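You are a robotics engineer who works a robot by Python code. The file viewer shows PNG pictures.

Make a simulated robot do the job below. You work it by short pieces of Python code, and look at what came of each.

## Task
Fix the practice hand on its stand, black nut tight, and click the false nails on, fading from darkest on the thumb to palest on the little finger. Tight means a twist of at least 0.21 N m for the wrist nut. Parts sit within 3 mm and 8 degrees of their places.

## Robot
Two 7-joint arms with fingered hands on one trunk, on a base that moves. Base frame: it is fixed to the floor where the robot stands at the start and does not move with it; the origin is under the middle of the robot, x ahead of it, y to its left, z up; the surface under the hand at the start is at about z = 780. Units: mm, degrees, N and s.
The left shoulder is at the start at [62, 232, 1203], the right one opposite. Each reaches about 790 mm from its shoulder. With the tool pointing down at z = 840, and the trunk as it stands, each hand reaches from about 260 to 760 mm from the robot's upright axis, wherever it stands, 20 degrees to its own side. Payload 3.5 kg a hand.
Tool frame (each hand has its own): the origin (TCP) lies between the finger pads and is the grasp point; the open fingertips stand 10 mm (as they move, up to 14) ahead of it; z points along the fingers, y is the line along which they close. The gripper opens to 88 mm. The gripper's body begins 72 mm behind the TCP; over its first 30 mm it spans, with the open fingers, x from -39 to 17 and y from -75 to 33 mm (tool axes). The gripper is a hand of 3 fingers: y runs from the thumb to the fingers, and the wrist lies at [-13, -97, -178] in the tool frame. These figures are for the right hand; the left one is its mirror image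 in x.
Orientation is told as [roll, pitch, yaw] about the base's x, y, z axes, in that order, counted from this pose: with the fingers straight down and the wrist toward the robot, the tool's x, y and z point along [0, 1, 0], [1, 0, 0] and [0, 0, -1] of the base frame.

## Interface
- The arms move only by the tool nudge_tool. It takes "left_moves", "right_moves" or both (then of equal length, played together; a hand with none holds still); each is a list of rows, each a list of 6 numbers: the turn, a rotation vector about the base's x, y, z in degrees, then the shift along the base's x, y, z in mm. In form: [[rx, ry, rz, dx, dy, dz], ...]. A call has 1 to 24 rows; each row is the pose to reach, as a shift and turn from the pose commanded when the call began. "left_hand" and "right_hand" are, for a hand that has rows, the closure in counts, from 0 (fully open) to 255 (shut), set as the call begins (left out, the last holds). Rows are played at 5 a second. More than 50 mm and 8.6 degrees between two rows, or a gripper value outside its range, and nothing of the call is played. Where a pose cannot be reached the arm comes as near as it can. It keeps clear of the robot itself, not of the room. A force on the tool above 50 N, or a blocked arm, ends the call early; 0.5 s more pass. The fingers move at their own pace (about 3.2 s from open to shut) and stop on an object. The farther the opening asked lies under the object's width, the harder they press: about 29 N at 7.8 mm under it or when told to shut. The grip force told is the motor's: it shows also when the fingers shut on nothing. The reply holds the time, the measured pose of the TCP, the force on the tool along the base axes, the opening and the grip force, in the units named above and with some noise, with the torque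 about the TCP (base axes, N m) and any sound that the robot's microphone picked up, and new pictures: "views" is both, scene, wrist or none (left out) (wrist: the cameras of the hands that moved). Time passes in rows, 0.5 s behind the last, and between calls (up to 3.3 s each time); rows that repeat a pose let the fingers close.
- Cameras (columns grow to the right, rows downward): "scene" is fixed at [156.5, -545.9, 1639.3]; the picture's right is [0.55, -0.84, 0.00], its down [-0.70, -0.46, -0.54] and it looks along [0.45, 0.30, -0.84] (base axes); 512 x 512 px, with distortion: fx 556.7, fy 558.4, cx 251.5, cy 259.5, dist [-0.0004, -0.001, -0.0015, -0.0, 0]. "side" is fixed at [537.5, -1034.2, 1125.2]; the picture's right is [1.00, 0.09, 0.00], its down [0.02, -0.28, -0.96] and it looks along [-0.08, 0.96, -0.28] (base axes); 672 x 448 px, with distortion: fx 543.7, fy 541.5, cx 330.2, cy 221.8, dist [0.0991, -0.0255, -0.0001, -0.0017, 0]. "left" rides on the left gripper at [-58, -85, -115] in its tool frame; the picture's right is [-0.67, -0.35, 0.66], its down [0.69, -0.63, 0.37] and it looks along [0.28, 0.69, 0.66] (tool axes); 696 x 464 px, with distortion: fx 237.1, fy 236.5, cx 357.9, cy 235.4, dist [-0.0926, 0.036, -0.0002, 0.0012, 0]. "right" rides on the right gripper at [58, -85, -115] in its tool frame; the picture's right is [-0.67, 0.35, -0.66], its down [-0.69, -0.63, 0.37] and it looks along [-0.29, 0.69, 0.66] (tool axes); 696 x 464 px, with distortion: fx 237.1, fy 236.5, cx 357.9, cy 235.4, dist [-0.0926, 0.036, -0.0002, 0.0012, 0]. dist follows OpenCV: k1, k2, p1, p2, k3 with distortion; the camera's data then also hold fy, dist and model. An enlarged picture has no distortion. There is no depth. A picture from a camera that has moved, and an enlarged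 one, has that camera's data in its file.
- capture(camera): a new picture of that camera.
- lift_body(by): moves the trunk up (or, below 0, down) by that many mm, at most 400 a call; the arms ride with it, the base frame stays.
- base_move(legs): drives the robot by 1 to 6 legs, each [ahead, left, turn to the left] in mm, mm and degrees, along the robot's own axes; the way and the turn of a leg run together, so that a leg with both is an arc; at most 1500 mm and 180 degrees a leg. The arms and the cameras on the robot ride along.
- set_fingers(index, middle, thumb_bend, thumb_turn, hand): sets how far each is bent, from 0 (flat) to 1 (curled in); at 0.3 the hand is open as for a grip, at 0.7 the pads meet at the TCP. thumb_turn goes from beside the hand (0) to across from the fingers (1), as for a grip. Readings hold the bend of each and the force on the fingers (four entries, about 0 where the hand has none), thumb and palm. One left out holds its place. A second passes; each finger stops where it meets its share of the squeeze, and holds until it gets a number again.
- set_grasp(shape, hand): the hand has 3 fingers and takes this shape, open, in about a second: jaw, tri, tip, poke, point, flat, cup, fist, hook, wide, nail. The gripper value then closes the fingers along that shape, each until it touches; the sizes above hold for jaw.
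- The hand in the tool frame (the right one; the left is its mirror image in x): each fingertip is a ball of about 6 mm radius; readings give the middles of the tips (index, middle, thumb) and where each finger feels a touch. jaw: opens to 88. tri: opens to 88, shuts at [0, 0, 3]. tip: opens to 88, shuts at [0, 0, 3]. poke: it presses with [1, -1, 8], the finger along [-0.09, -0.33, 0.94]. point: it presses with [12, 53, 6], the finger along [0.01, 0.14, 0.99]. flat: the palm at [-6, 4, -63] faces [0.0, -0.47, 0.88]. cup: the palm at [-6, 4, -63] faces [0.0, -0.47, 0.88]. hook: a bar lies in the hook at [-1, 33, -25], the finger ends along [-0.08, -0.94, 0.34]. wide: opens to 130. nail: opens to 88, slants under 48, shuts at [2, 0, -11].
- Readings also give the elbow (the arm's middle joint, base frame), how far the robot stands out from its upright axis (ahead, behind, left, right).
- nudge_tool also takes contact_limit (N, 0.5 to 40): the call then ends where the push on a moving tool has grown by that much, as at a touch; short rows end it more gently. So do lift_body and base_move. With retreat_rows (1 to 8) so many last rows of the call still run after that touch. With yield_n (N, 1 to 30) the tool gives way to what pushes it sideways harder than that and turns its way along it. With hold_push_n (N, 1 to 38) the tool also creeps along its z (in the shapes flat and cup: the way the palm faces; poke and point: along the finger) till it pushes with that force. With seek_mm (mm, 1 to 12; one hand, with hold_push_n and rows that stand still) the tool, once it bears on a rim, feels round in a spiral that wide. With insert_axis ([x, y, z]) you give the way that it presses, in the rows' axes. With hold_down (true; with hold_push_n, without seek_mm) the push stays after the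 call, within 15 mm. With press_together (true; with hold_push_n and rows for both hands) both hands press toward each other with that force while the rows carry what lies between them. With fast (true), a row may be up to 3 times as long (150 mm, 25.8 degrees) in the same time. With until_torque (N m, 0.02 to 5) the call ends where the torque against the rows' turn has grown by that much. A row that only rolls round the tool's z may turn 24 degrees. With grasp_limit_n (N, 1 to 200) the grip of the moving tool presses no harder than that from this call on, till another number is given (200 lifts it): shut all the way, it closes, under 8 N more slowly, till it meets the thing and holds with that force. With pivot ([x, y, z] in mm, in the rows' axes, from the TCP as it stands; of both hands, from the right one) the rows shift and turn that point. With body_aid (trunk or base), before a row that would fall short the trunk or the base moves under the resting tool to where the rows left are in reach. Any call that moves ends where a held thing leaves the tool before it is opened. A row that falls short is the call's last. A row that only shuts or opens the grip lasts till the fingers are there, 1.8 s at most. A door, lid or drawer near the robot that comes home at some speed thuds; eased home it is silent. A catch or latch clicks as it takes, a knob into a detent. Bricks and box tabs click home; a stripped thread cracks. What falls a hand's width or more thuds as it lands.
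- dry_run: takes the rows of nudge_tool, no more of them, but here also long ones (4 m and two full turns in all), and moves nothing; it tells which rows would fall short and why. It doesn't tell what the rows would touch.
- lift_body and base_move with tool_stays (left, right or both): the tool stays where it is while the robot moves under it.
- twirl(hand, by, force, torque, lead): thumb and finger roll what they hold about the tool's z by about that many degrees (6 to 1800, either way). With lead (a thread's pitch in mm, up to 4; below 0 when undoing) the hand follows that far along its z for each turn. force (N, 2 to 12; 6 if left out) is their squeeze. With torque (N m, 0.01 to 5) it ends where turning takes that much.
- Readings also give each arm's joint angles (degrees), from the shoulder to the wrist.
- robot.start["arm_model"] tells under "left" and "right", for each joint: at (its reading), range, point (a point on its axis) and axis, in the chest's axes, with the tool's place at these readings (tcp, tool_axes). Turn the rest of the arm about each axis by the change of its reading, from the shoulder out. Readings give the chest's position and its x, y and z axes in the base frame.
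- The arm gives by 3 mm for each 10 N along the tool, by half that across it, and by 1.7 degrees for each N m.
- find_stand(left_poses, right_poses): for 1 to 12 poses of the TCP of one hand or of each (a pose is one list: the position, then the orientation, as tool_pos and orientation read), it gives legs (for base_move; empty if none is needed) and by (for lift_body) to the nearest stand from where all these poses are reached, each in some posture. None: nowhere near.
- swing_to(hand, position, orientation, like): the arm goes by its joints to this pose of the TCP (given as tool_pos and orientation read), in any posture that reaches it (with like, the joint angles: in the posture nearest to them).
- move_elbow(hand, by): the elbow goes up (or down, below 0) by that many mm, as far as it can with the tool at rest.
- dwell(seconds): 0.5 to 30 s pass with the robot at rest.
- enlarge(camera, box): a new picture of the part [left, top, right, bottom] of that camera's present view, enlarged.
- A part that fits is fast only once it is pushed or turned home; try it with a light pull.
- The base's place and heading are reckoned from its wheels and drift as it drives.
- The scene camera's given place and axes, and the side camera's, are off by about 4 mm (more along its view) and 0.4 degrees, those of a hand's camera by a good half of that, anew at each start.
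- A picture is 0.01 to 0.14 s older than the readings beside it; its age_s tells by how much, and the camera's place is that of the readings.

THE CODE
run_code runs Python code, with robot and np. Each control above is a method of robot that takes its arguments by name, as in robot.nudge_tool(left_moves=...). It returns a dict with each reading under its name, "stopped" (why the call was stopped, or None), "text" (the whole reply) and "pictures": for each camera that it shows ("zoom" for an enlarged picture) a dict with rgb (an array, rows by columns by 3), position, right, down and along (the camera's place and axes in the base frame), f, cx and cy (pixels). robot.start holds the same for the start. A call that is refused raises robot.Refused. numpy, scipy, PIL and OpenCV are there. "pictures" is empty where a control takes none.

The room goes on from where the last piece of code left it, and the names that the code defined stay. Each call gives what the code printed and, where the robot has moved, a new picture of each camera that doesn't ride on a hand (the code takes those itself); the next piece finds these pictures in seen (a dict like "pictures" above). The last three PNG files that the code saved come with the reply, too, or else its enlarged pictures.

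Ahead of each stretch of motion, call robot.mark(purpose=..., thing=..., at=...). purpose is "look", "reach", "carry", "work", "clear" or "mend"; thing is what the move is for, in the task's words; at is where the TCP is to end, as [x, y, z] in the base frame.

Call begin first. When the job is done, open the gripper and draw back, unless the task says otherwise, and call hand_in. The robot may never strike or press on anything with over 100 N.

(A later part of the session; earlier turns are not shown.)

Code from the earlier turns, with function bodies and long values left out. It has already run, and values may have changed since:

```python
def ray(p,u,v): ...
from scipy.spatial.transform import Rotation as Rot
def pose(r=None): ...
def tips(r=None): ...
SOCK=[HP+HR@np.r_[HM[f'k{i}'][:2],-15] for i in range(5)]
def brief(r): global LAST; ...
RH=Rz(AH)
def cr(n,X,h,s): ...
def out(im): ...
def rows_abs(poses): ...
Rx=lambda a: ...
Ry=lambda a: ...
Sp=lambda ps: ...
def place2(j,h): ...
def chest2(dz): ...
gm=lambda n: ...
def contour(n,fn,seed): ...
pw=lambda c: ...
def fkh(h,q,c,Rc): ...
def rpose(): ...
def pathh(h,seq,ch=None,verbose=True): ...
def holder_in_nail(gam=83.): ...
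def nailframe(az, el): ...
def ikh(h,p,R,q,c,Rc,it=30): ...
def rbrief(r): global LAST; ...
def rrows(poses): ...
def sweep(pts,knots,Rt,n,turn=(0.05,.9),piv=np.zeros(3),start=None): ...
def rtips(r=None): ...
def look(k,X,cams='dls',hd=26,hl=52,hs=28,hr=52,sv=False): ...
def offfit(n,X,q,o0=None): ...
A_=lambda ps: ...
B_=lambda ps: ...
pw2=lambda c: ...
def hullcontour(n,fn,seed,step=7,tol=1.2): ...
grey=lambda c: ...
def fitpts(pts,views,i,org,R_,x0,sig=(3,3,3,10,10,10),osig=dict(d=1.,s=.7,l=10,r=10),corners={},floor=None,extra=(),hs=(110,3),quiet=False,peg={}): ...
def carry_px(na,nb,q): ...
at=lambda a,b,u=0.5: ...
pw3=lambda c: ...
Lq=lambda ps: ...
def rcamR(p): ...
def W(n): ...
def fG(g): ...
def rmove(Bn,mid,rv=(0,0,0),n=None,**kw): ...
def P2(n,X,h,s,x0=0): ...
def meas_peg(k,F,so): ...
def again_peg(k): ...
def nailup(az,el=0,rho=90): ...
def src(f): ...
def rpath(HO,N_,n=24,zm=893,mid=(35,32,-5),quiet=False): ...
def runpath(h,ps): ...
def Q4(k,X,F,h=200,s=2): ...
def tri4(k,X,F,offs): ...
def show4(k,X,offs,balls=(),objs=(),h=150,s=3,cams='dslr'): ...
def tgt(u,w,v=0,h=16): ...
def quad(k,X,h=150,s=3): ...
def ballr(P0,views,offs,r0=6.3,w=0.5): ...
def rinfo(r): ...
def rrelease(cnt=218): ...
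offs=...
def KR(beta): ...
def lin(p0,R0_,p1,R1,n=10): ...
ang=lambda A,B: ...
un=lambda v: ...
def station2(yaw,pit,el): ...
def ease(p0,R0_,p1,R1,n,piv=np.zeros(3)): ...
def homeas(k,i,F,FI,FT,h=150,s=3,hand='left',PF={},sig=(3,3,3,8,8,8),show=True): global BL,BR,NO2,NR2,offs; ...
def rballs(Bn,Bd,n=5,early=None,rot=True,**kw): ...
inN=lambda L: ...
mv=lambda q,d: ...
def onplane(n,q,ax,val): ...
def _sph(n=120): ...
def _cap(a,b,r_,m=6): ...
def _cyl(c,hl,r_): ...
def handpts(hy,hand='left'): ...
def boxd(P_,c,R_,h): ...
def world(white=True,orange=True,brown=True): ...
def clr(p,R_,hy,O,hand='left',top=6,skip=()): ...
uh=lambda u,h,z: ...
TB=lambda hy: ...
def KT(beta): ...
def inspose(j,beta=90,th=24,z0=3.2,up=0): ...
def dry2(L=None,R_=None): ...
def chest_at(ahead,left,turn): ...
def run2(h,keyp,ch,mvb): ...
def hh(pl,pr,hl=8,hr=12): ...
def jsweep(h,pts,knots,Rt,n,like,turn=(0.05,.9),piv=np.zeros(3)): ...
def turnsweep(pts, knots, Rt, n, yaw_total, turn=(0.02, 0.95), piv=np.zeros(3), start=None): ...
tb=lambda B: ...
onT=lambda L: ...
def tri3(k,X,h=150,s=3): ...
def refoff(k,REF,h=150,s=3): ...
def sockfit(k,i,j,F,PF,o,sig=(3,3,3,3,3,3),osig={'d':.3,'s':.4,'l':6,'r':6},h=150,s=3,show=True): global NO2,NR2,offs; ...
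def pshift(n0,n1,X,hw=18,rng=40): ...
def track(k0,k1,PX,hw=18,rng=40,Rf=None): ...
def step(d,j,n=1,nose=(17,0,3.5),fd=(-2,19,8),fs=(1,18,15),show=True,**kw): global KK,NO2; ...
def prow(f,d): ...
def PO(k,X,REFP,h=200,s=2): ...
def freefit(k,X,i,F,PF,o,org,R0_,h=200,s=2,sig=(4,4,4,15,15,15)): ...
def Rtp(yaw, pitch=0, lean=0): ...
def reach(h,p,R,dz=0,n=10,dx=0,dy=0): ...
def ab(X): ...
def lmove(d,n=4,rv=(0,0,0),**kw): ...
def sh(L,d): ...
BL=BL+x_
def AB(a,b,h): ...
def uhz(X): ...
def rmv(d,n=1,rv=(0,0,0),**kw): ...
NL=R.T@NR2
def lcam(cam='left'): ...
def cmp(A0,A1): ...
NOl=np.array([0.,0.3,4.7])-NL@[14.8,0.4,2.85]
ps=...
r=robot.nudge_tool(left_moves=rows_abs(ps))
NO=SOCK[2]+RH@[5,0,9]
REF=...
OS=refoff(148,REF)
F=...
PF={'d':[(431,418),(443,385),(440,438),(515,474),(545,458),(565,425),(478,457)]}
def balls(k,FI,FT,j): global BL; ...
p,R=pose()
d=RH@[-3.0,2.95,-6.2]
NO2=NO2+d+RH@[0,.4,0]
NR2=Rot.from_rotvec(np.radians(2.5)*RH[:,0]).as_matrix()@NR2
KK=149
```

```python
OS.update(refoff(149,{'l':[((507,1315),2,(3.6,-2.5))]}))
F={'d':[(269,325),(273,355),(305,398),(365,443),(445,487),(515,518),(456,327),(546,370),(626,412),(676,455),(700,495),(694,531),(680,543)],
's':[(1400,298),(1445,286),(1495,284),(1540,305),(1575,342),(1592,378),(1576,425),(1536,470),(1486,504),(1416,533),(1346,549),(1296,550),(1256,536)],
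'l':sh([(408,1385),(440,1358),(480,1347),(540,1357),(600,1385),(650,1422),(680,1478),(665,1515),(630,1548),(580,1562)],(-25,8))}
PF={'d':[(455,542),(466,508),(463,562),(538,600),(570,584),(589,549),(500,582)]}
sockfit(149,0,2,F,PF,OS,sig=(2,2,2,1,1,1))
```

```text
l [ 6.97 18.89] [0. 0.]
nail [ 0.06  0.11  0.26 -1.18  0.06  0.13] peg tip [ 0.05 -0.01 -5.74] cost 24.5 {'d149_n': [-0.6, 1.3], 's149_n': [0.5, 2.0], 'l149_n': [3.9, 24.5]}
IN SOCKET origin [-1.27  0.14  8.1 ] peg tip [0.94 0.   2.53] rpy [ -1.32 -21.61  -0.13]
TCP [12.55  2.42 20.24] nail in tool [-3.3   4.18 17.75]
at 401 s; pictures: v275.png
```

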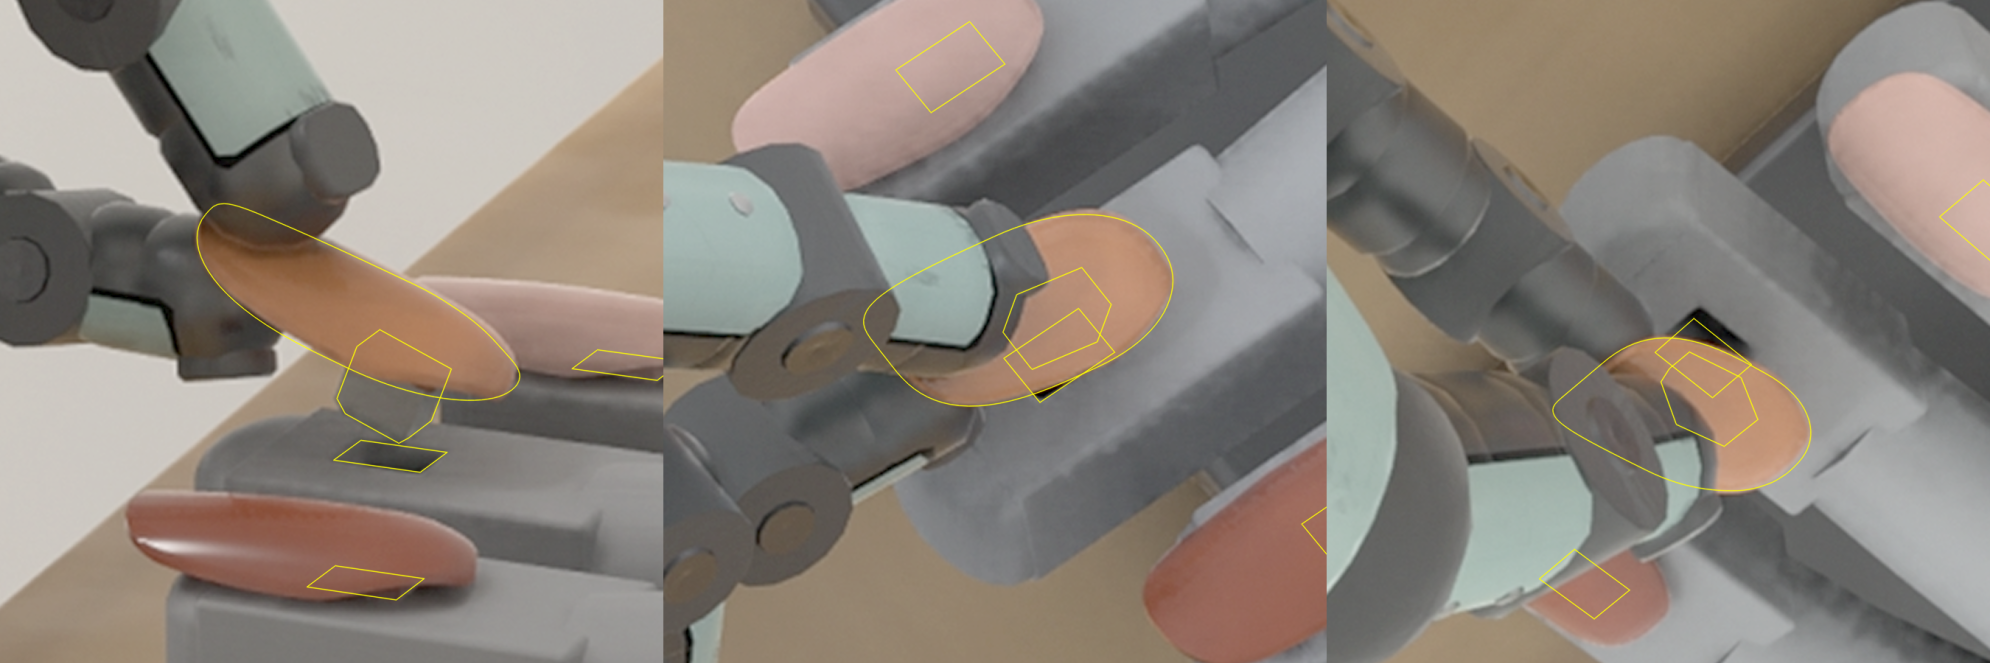

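```python
def step2(d,j,n=1,**kw):
    global KK,NO2
    d=RH@np.array(d,float);r=robot.nudge_tool(left_moves=[[0,0,0,*(d*(i+1)/n).round(3).tolist()] for i in range(n)],**kw);brief(r)
    look(KK+1,NO,'dls',hd=24,hs=28,hl=60)
    dN=track(KK,KK+1,{'d':NO2+NR2@[-6.5,1,2],'s':NO2+NR2@[-6.5,0,2]});track(KK,KK+1,{'d':NO2+NR2@[14,4,14],'s':NO2+NR2@[14,4,14]})
    KK+=1;NO2=NO2+dN;print('k',KK,'origin',(NO2-SOCK[j])@RH,'tip',(NO2-6*NR2[:,2]-SOCK[j])@RH)
    out(np.hstack([cr(f'{c}{KK}_n',NO,105,3) for c in 'dsl']))
robot.mark(purpose='carry',thing='orange false nail',at=(pose()[0]+[0,0,-5.5]).round(1).tolist())
step2([-0.1,0,-2.8],2,2)
```

```text
t: 401.8 | tool_pos: [438.1, -230.5, 863.7] | orientation: [9.9, 62.3, 170.1] | wrist_force: [-0.3, 0.4, 0.5] | ft_torque: [-0.01, 0.03, 0.02] | finger_gap: 0.1 | gripper_force: 1.8 | finger forces: [2.2, 0.0, 0.1, 0.0, 2.6, 0.0] | fingertips: [[-1.4, 6.7, 4.2], [7.4, -2.9, -43.4], [0.9, -7.3, 2.9]] | touch: [[-1.1, 2.1, 3.8], -, [-0.2, -1.2, 4.6]] | joint angles: [56.7, 62.4, -95.0, 133.3, 43.2, -78.3, -57.4]
[('d', [-15.9, 7.0], 0.88), ('s', [6.1, 4.1], 0.98)] shift [ 0.73  2.23 -0.06] res 7.22
[('d', [1.7, 13.8], 1.0), ('s', [5.7, 6.3], 0.99)] shift [-0.55  0.52 -2.18] res 0.1
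k 150 origin [-0.54  2.37  8.05] tip [1.67 2.23 2.47]
at 402 s; pictures: scene, side, v276.png
```

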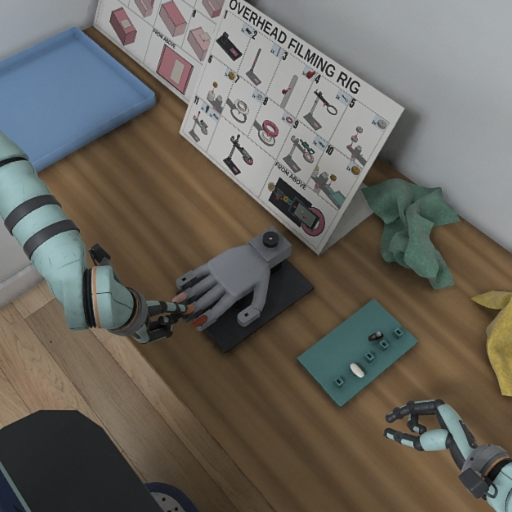

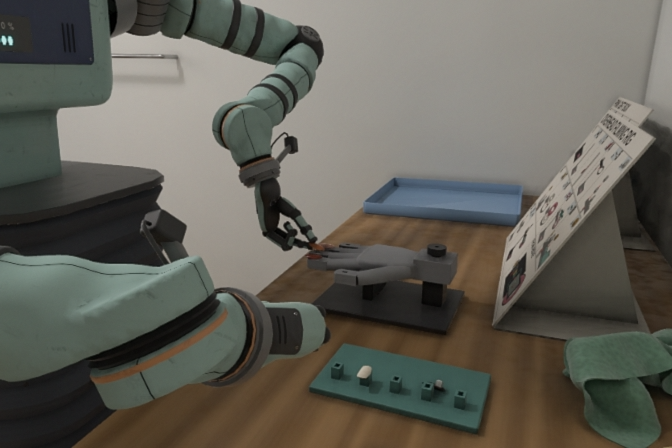

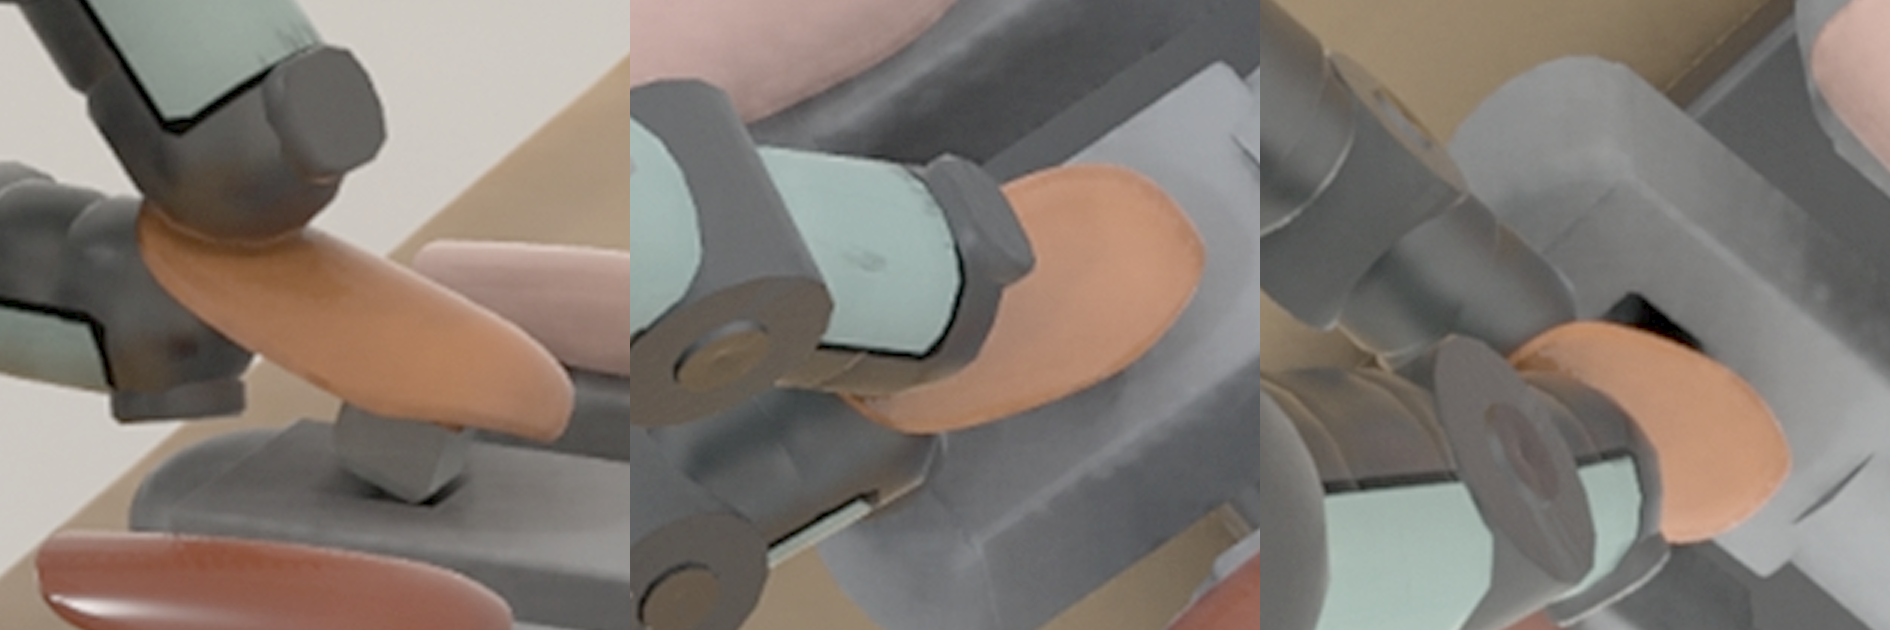

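```python
NO2=SOCK[2]+RH@[-1.82,0.66,5.92]
def step2(d,j,n=1,**kw):
    global KK,NO2
    d=RH@np.array(d,float);r=robot.nudge_tool(left_moves=[[0,0,0,*(d*(i+1)/n).round(3).tolist()] for i in range(n)],**kw);brief(r)
    look(KK+1,NO,'dls',hd=24,hs=28,hl=60)
    dN=track(KK,KK+1,{'d':NO2+NR2@[14,4,14],'s':NO2+NR2@[14,4,14]});print('tail in scene',pshift(f's{KK}_n',f's{KK+1}_n',NO2+NR2@[-6.5,0,2]))
    KK+=1;NO2=NO2+dN;print('k',KK,'origin',(NO2-SOCK[j])@RH,'tip',(NO2-6*NR2[:,2]-SOCK[j])@RH)
    out(np.hstack([cr(f'{c}{KK}_n',NO-[0,0,2],105,3) for c in 'dsl']))
step2([0.45,-0.45,-1.2],2)
```

```text
t: 403.1 | tool_pos: [435.6, -229.1, 861.0] | orientation: [9.9, 62.3, 170.1] | wrist_force: [0.9, -0.1, 0.7] | ft_torque: [0.01, -0.02, 0.02] | finger_gap: 0.1 | gripper_force: 2.0 | finger forces: [2.3, 0.0, 0.1, 0.1, 3.2, 0.0] | fingertips: [[-1.4, 6.7, 4.2], [7.4, -2.9, -43.4], [0.9, -7.3, 2.9]] | touch: [[0.7, 2.1, 2.0], -, [-0.3, -0.9, 4.5]] | joint angles: [56.3, 62.1, -95.1, 133.0, 42.7, -78.3, -57.3]
[('d', [-5.1, 17.9], 1.0), ('s', [0.8, 12.4], 0.99)] shift [ 0.63  0.6  -2.99] res 0.32
tail in scene (array([ 3.21, -3.96]), 0.9693382978439331)
k 151 origin [-1.19  1.26  2.93] tip [ 1.02  1.12 -2.65]
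at 403 s; pictures: scene, side, v277.png
```

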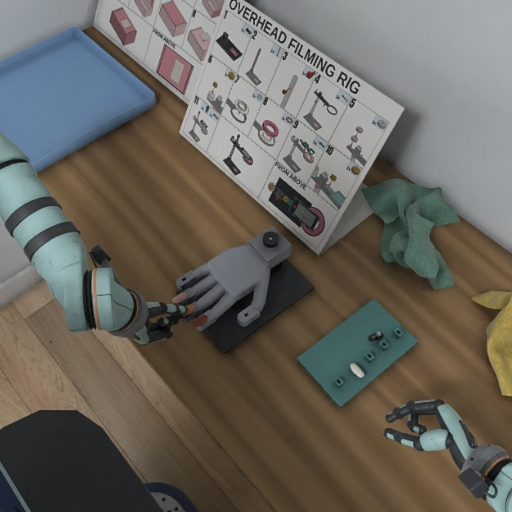

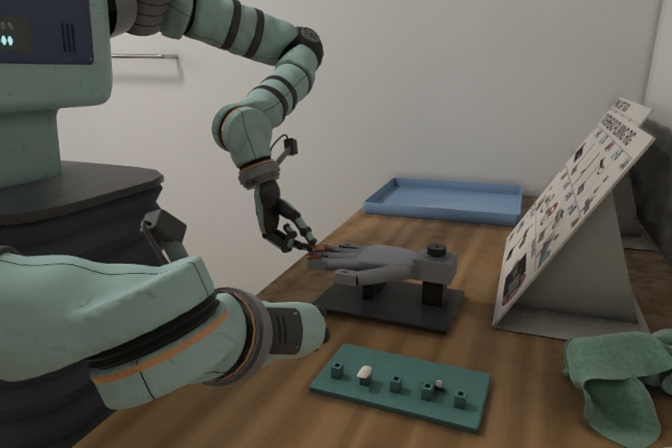

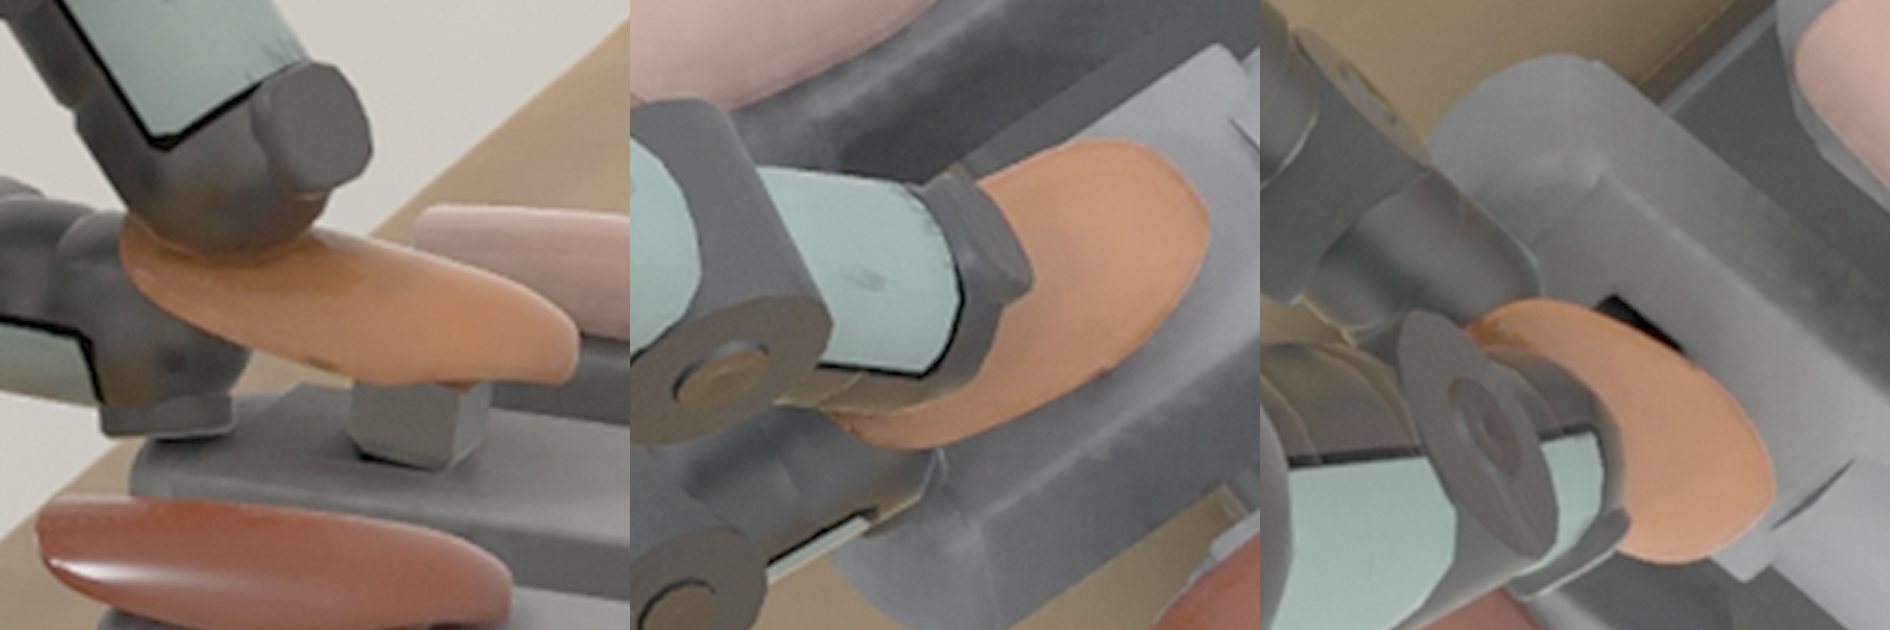

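```python
tri3(151,NO)
out(np.hstack([cr(f'd{k}_n',SOCK[2]+[0,0,2],45,7) for k in (148,150,151)]))
```

```text
at 403 s; pictures: v278.png, v279.png
```

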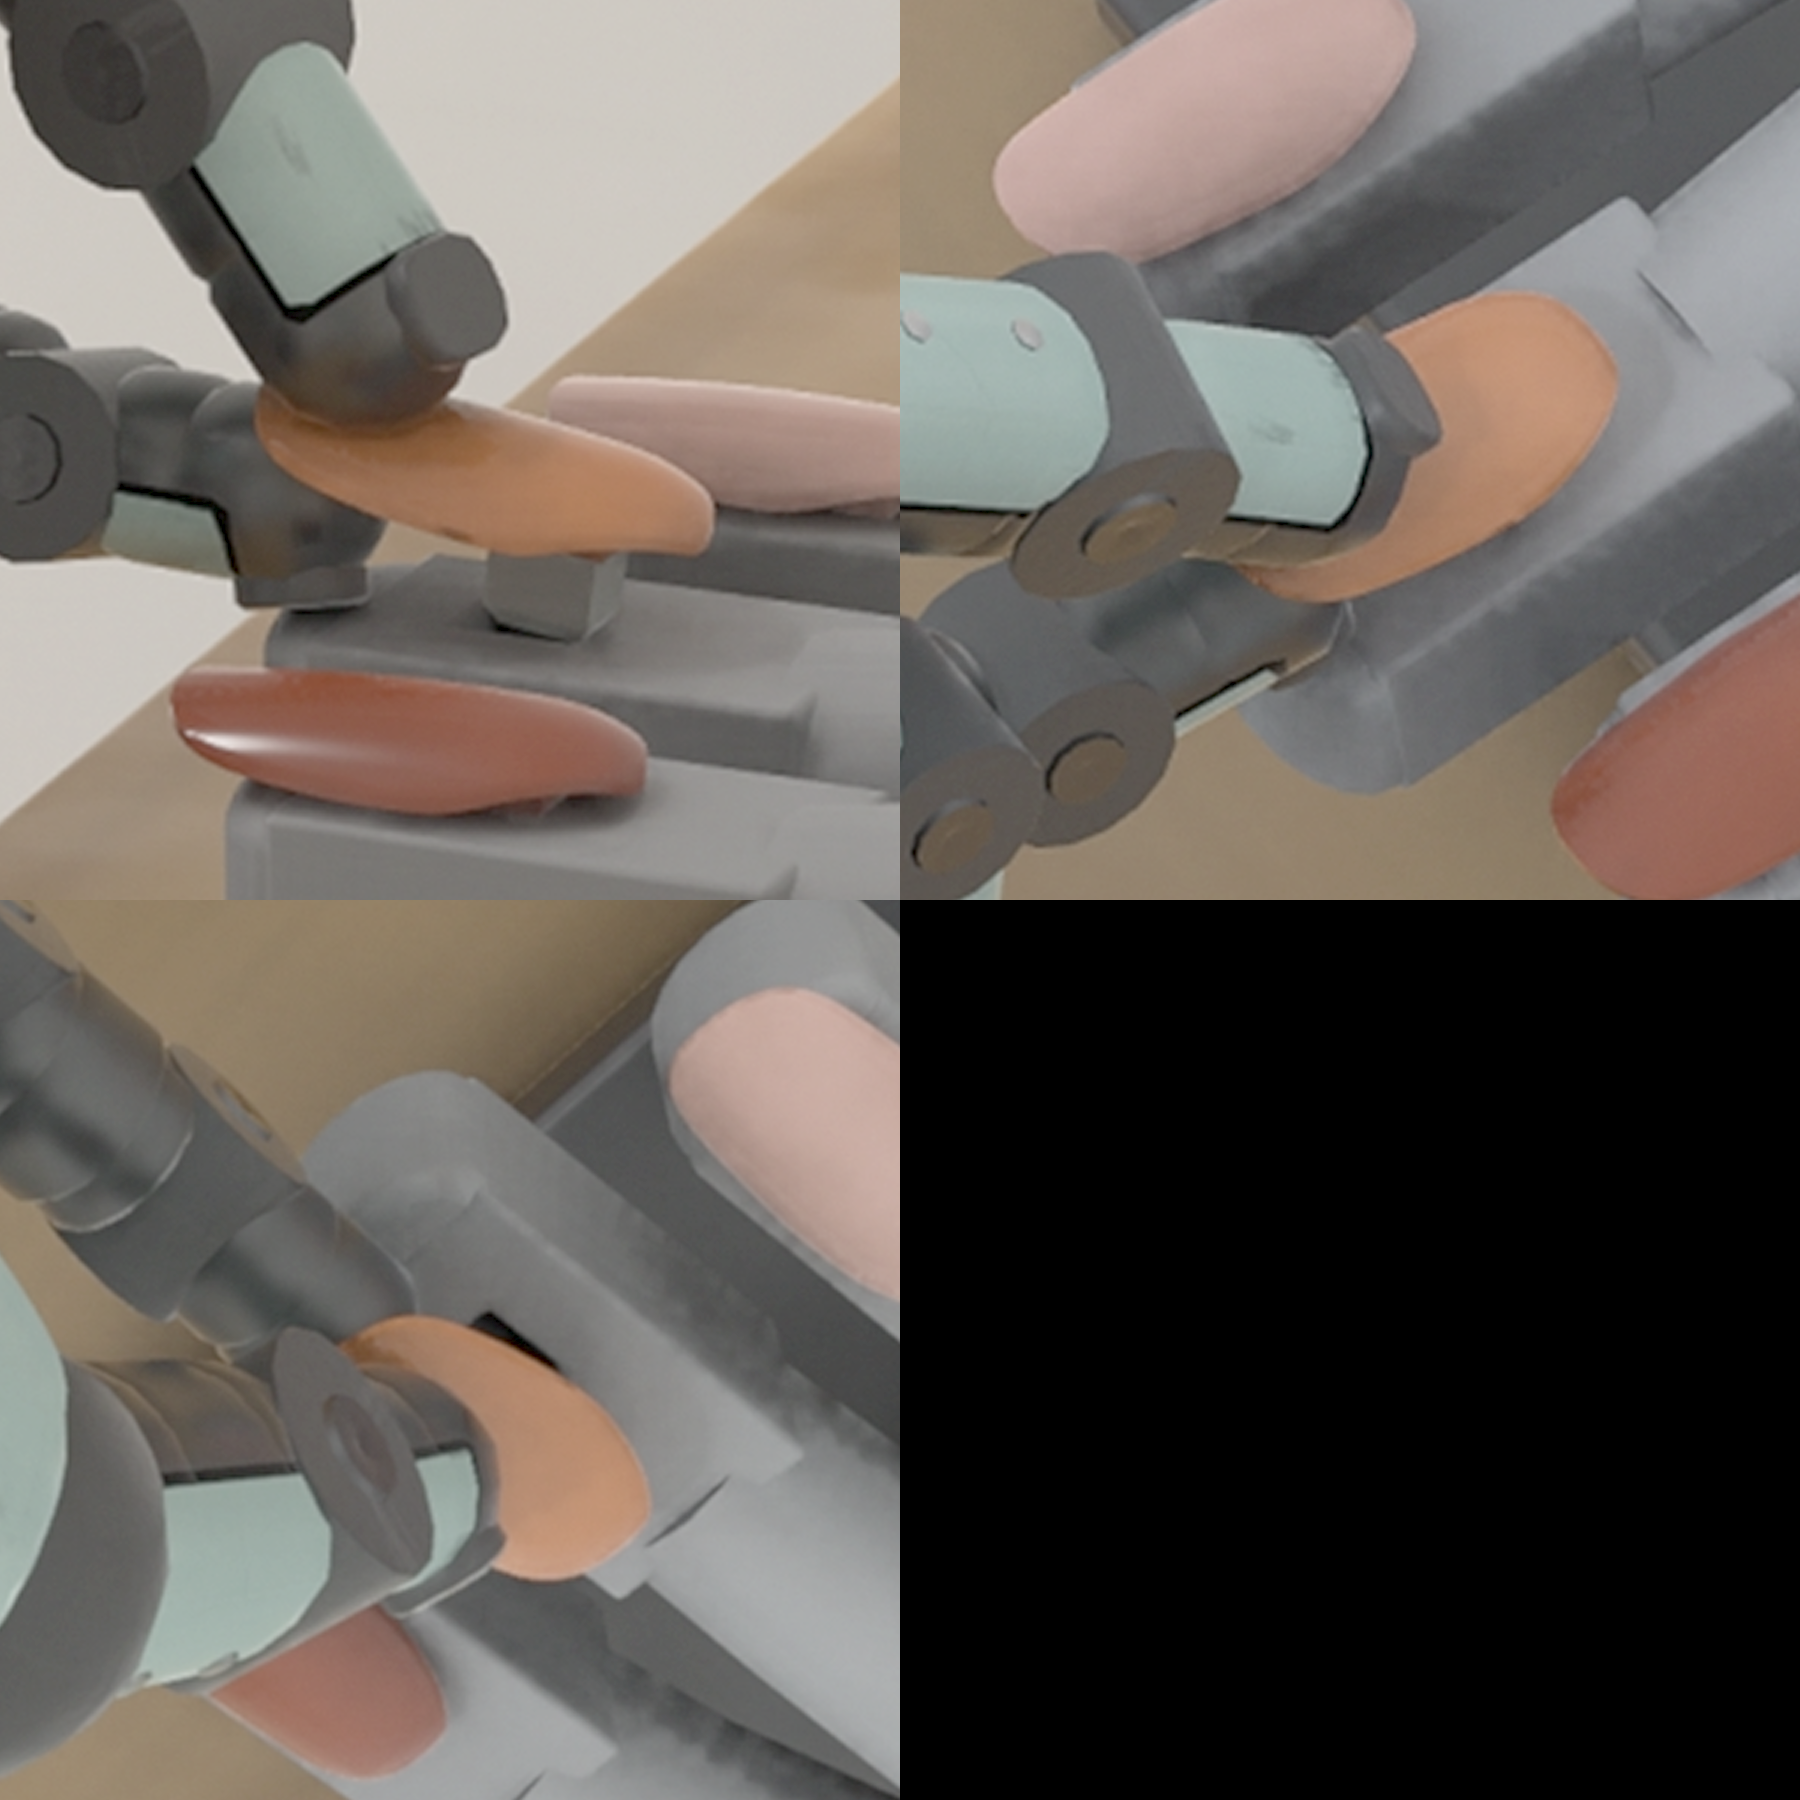

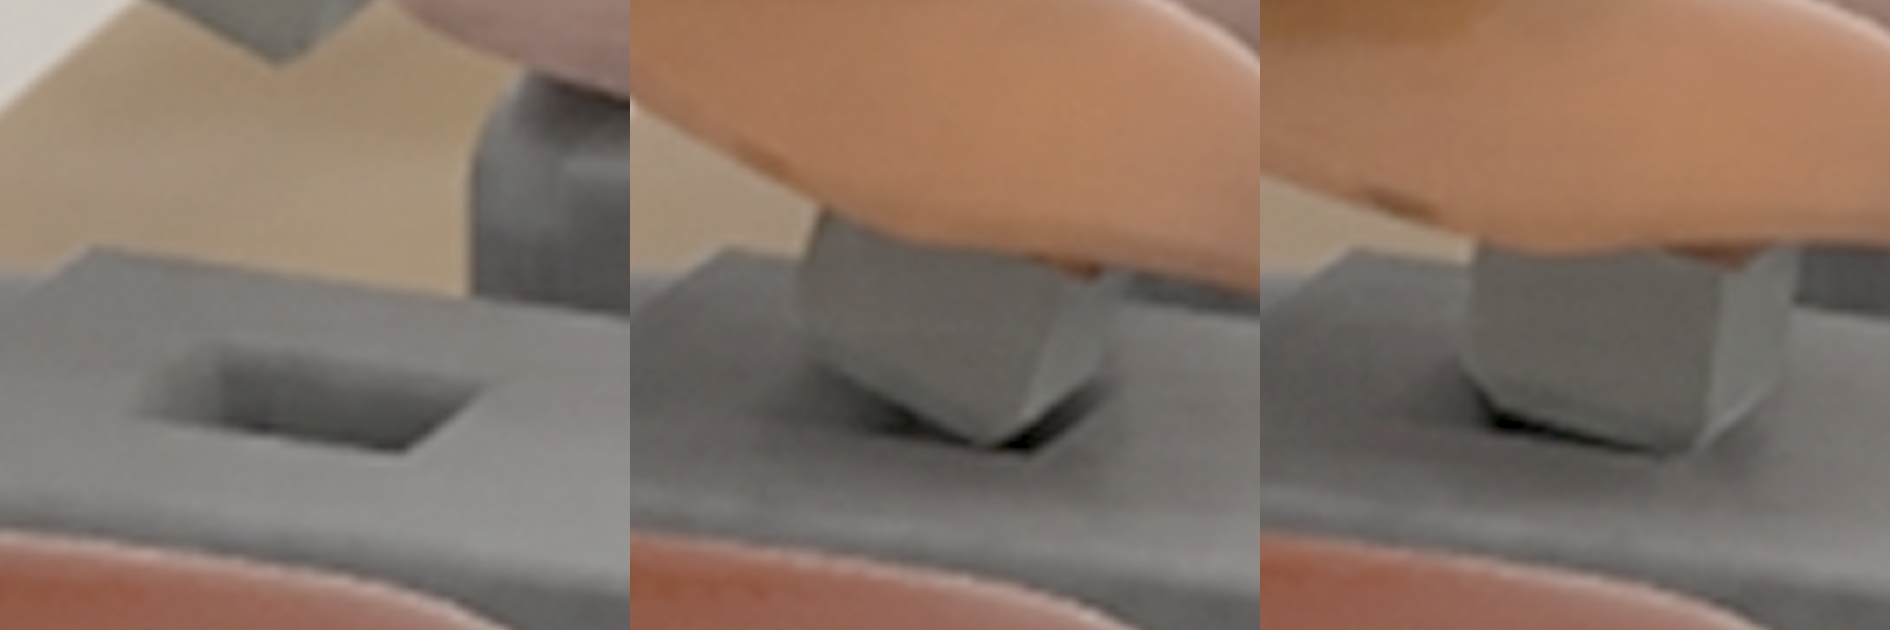

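```python
OS.update(refoff(151,{'l':[((490,1310),2,(3.6,-2.5))]}))
NO2=SOCK[2]+RH@[-1.8,.5,5.7];NR2=RH@Ry(-9)
F={'d':[(256,415),(262,448),(298,480),(360,508),(440,535),(500,555),(465,401),(545,417),(630,445),(690,475),(714,505),(712,540),(700,555)],
's':[(1400,326),(1470,297),(1525,292),(1568,305),(1600,340),(1619,378),(1608,428),(1572,478),(1522,523),(1450,562),(1380,595),(1320,603),(1272,590)],
'l':[(345,1342),(380,1320),(420,1315),(480,1332),(550,1368),(610,1420),(650,1490),(645,1530),(610,1565),(550,1581),(505,1572)]}
PF={'d':[(483,600),(487,560),(495,622),(577,641),(605,625),(622,595),(626,565),(540,634)]}
sockfit(151,0,2,F,PF,OS,sig=(2,2,2,4,4,4))
balls(151,{'d':[(382,530),(235,385),(368,560)],'l':[(414,1295),(404,1265),(230,1355)]},{'d':[(270,388),(322,421),(367,427),(417,414),(460,375)],'s':[(1404,482),(1386,522),(1351,554)],'l':[(394,1364),(439,1379),(474,1414),(497,1469)]},2)
```

```text
l [ 0.71 18.18] [0. 0.]
nail [-0.71  0.64  0.6  -1.74  0.55 -0.13] peg tip [-0.76  0.45 -5.4 ] cost 26.0 {'d151_n': [-0.5, 1.2], 's151_n': [0.4, 2.1], 'l151_n': [-0.4, 22.3]}
IN SOCKET origin [-2.59  1.14  6.18] peg tip [-1.71  0.95  0.25] rpy [-1.72 -8.45 -0.13]
TCP [13.97  3.46 15.74] nail in tool [-3.21  0.68 18.99]
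balls in nail [[16.78  0.35 -2.04]
 [13.6   0.3   9.51]] 
in socket [[14.31  1.39  6.62]
 [ 9.47  1.7  17.58]]
at 403 s; pictures: v280.png
```

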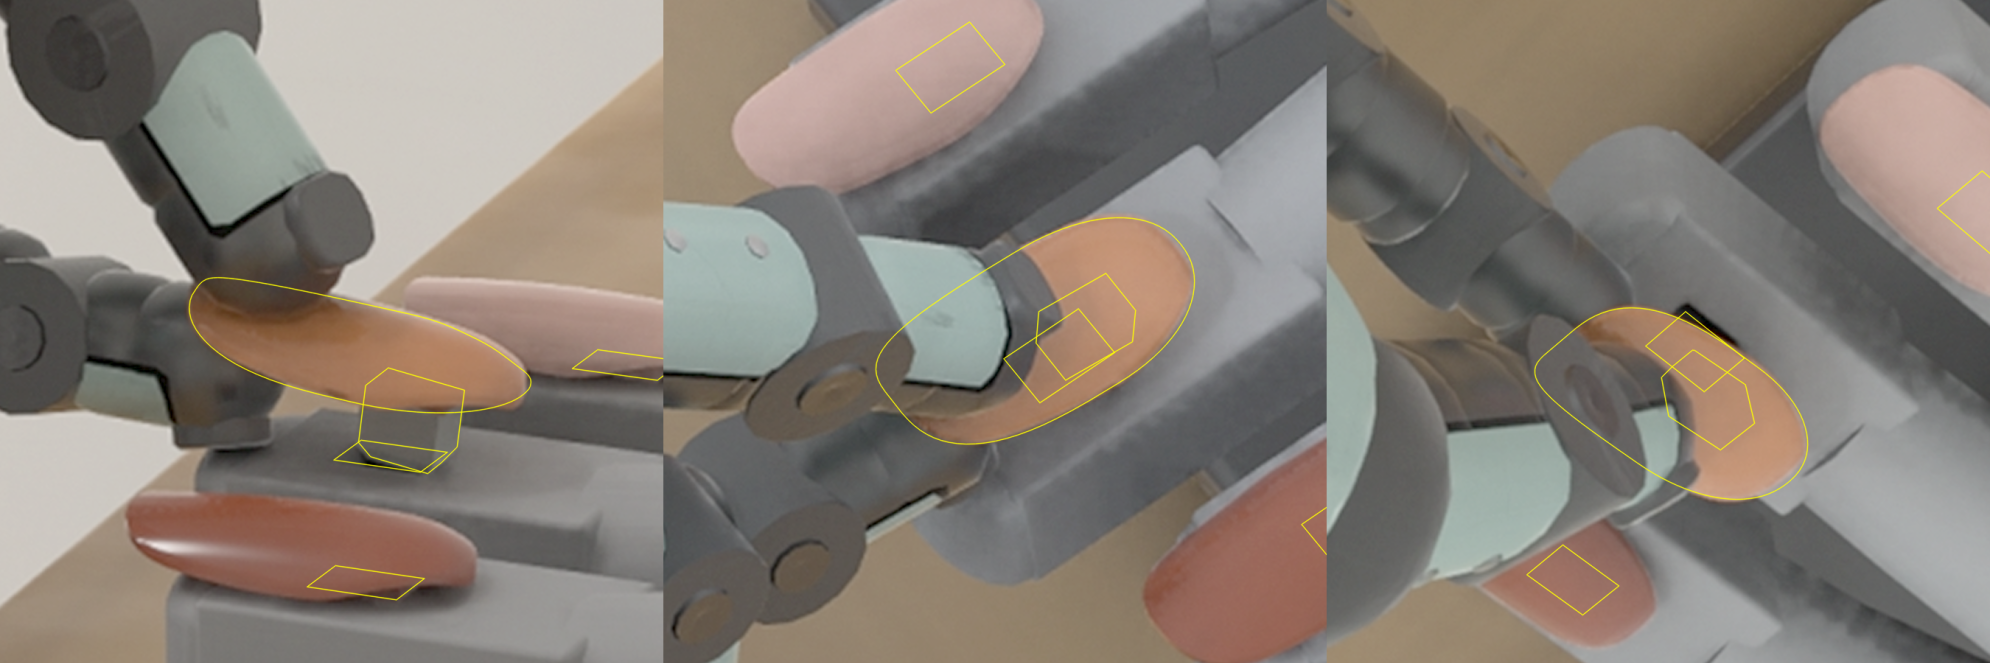

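```python
def relook(j,show=True):
    global KK,NO2
    look(KK+1,NO,'dls',hd=24,hs=28,hl=60)
    dN=track(KK,KK+1,{'d':NO2+NR2@[14,4,14],'s':NO2+NR2@[14,4,14]});print('tail in scene',pshift(f's{KK}_n',f's{KK+1}_n',NO2+NR2@[-6.5,0,2]))
    KK+=1;NO2=NO2+dN;print('k',KK,'origin',(NO2-SOCK[j])@RH,'tip',(NO2-6*NR2[:,2]-SOCK[j])@RH)
    if show: out(np.hstack([cr(f'{c}{KK}_n',NO-[0,0,2],105,3) for c in 'dsl']))
relook(2);c_=robot.capture(camera='left');print(c_['text'][:400])
```

```text
[('d', [0.0, -0.0], 1.0), ('s', [0.0, -0.0], 1.0)] shift [-0.  0.  0.] res 0.01
tail in scene (array([ 0., -0.]), 0.9974688291549683)
k 152 origin [-2.59  1.14  6.19] tip [-1.71  0.96  0.25]
taken
at 403 s; pictures: v281.png
```

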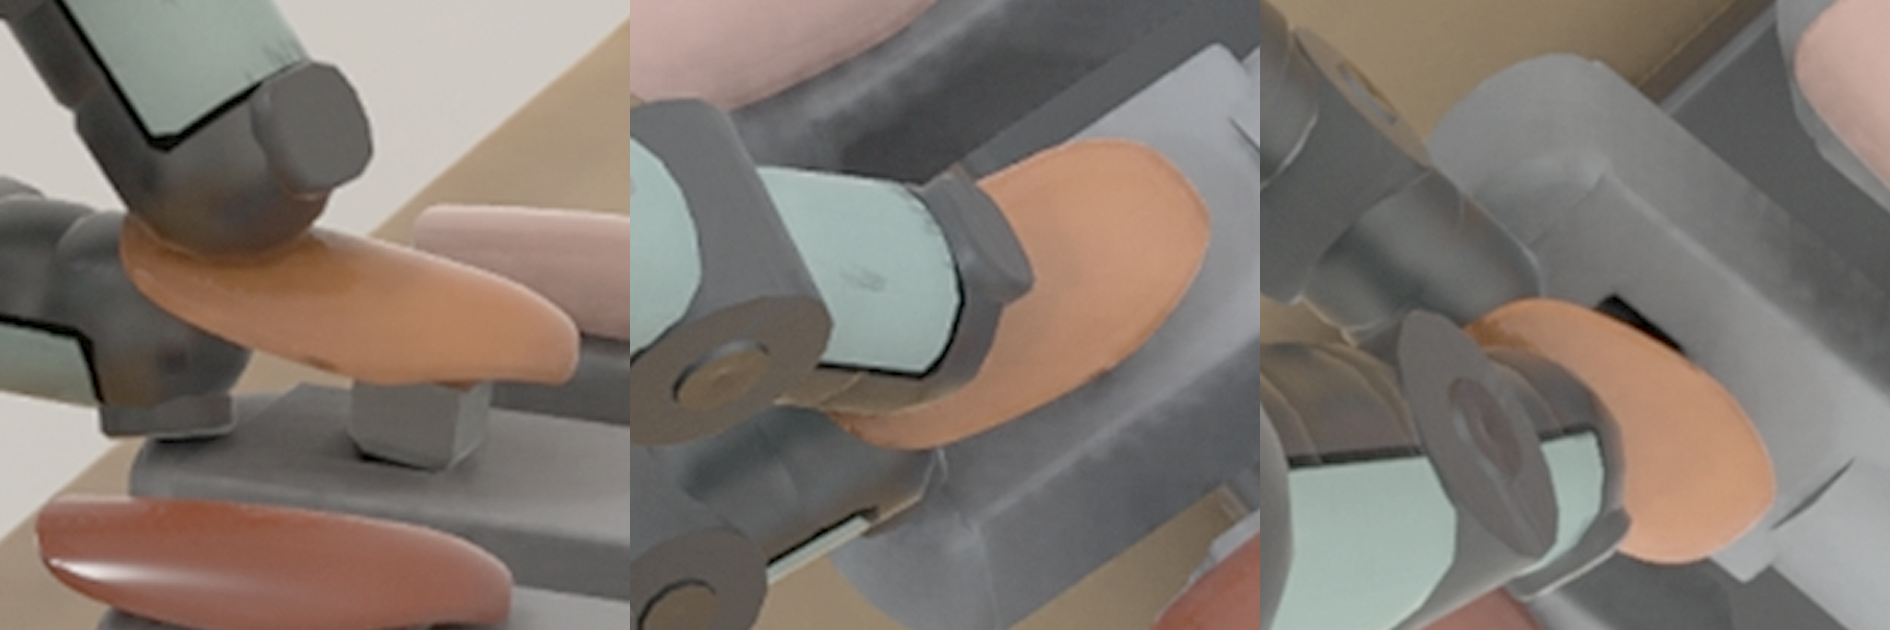

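```python
robot.mark(purpose='mend',thing='orange false nail',at=(pose()[0]+RH@[0,-1.2,3.2]).round(1).tolist())
r=robot.nudge_tool(left_moves=[[0,0,0,*(RH@d).round(3).tolist()] for d in([0,-.2,2.2],[0.05,-1.15,3.2])]);brief(r)
NO2=SOCK[2]+RH@[-1.19,1.26,2.93];NR2=RH@Ry(-21.6)@Rx(-1.3);relook(2)
```

```text
t: 403.8 | tool_pos: [437.7, -227.8, 864.4] | orientation: [9.8, 62.3, 170.1] | wrist_force: [-0.1, 0.2, 0.0] | ft_torque: [-0.04, -0.02, 0.05] | finger_gap: 0.1 | gripper_force: 1.7 | finger forces: [2.2, 0.1, 0.0, 0.0, 2.3, 0.0] | fingertips: [[-1.4, 7.5, 3.5], [7.4, -2.9, -43.4], [0.9, -7.3, 2.9]] | touch: [[-0.4, 2.5, 4.1], -, [0.5, -1.1, 4.2]] | joint angles: [56.7, 62.8, -95.0, 133.5, 43.2, -78.1, -57.6]
[('d', [10.8, -23.0], 0.99), ('s', [-4.3, -21.2], 0.99)] shift [-1.   -2.12  3.49] res 0.25
tail in scene (array([-6.21, -7.85]), 0.947467565536499)
k 153 origin [-2.19 -0.86  6.42] tip [ 0.02 -1.    0.85]
at 404 s; pictures: scene, side, v282.png
```

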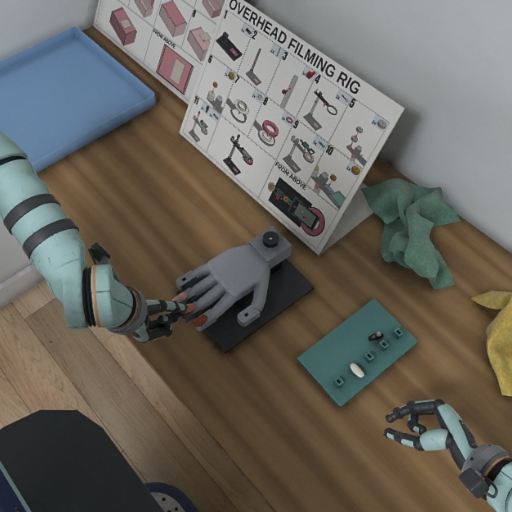

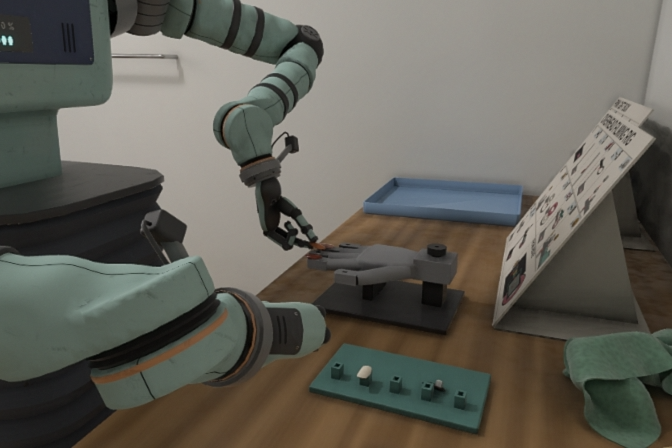

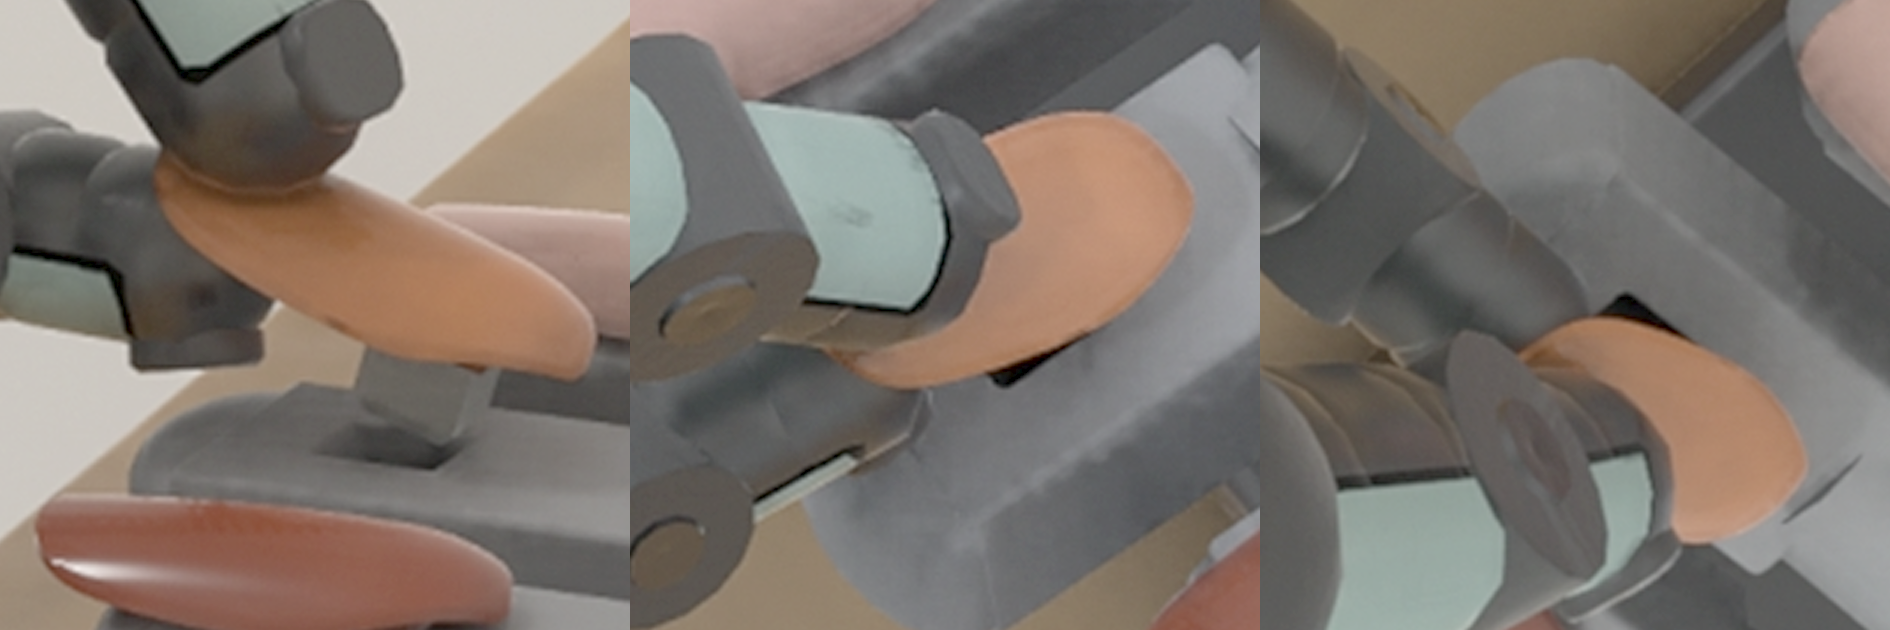

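```python
relook(2,False);tri3(KK,NO)
```

```text
[('d', [0.0, -0.0], 1.0), ('s', [-0.0, 0.0], 1.0)] shift [0. 0. 0.] res 0.02
tail in scene (array([ 0.01, -0.01]), 0.9961805939674377)
k 154 origin [-2.18 -0.86  6.42] tip [ 0.02 -1.    0.85]
at 404 s; pictures: v283.png
```

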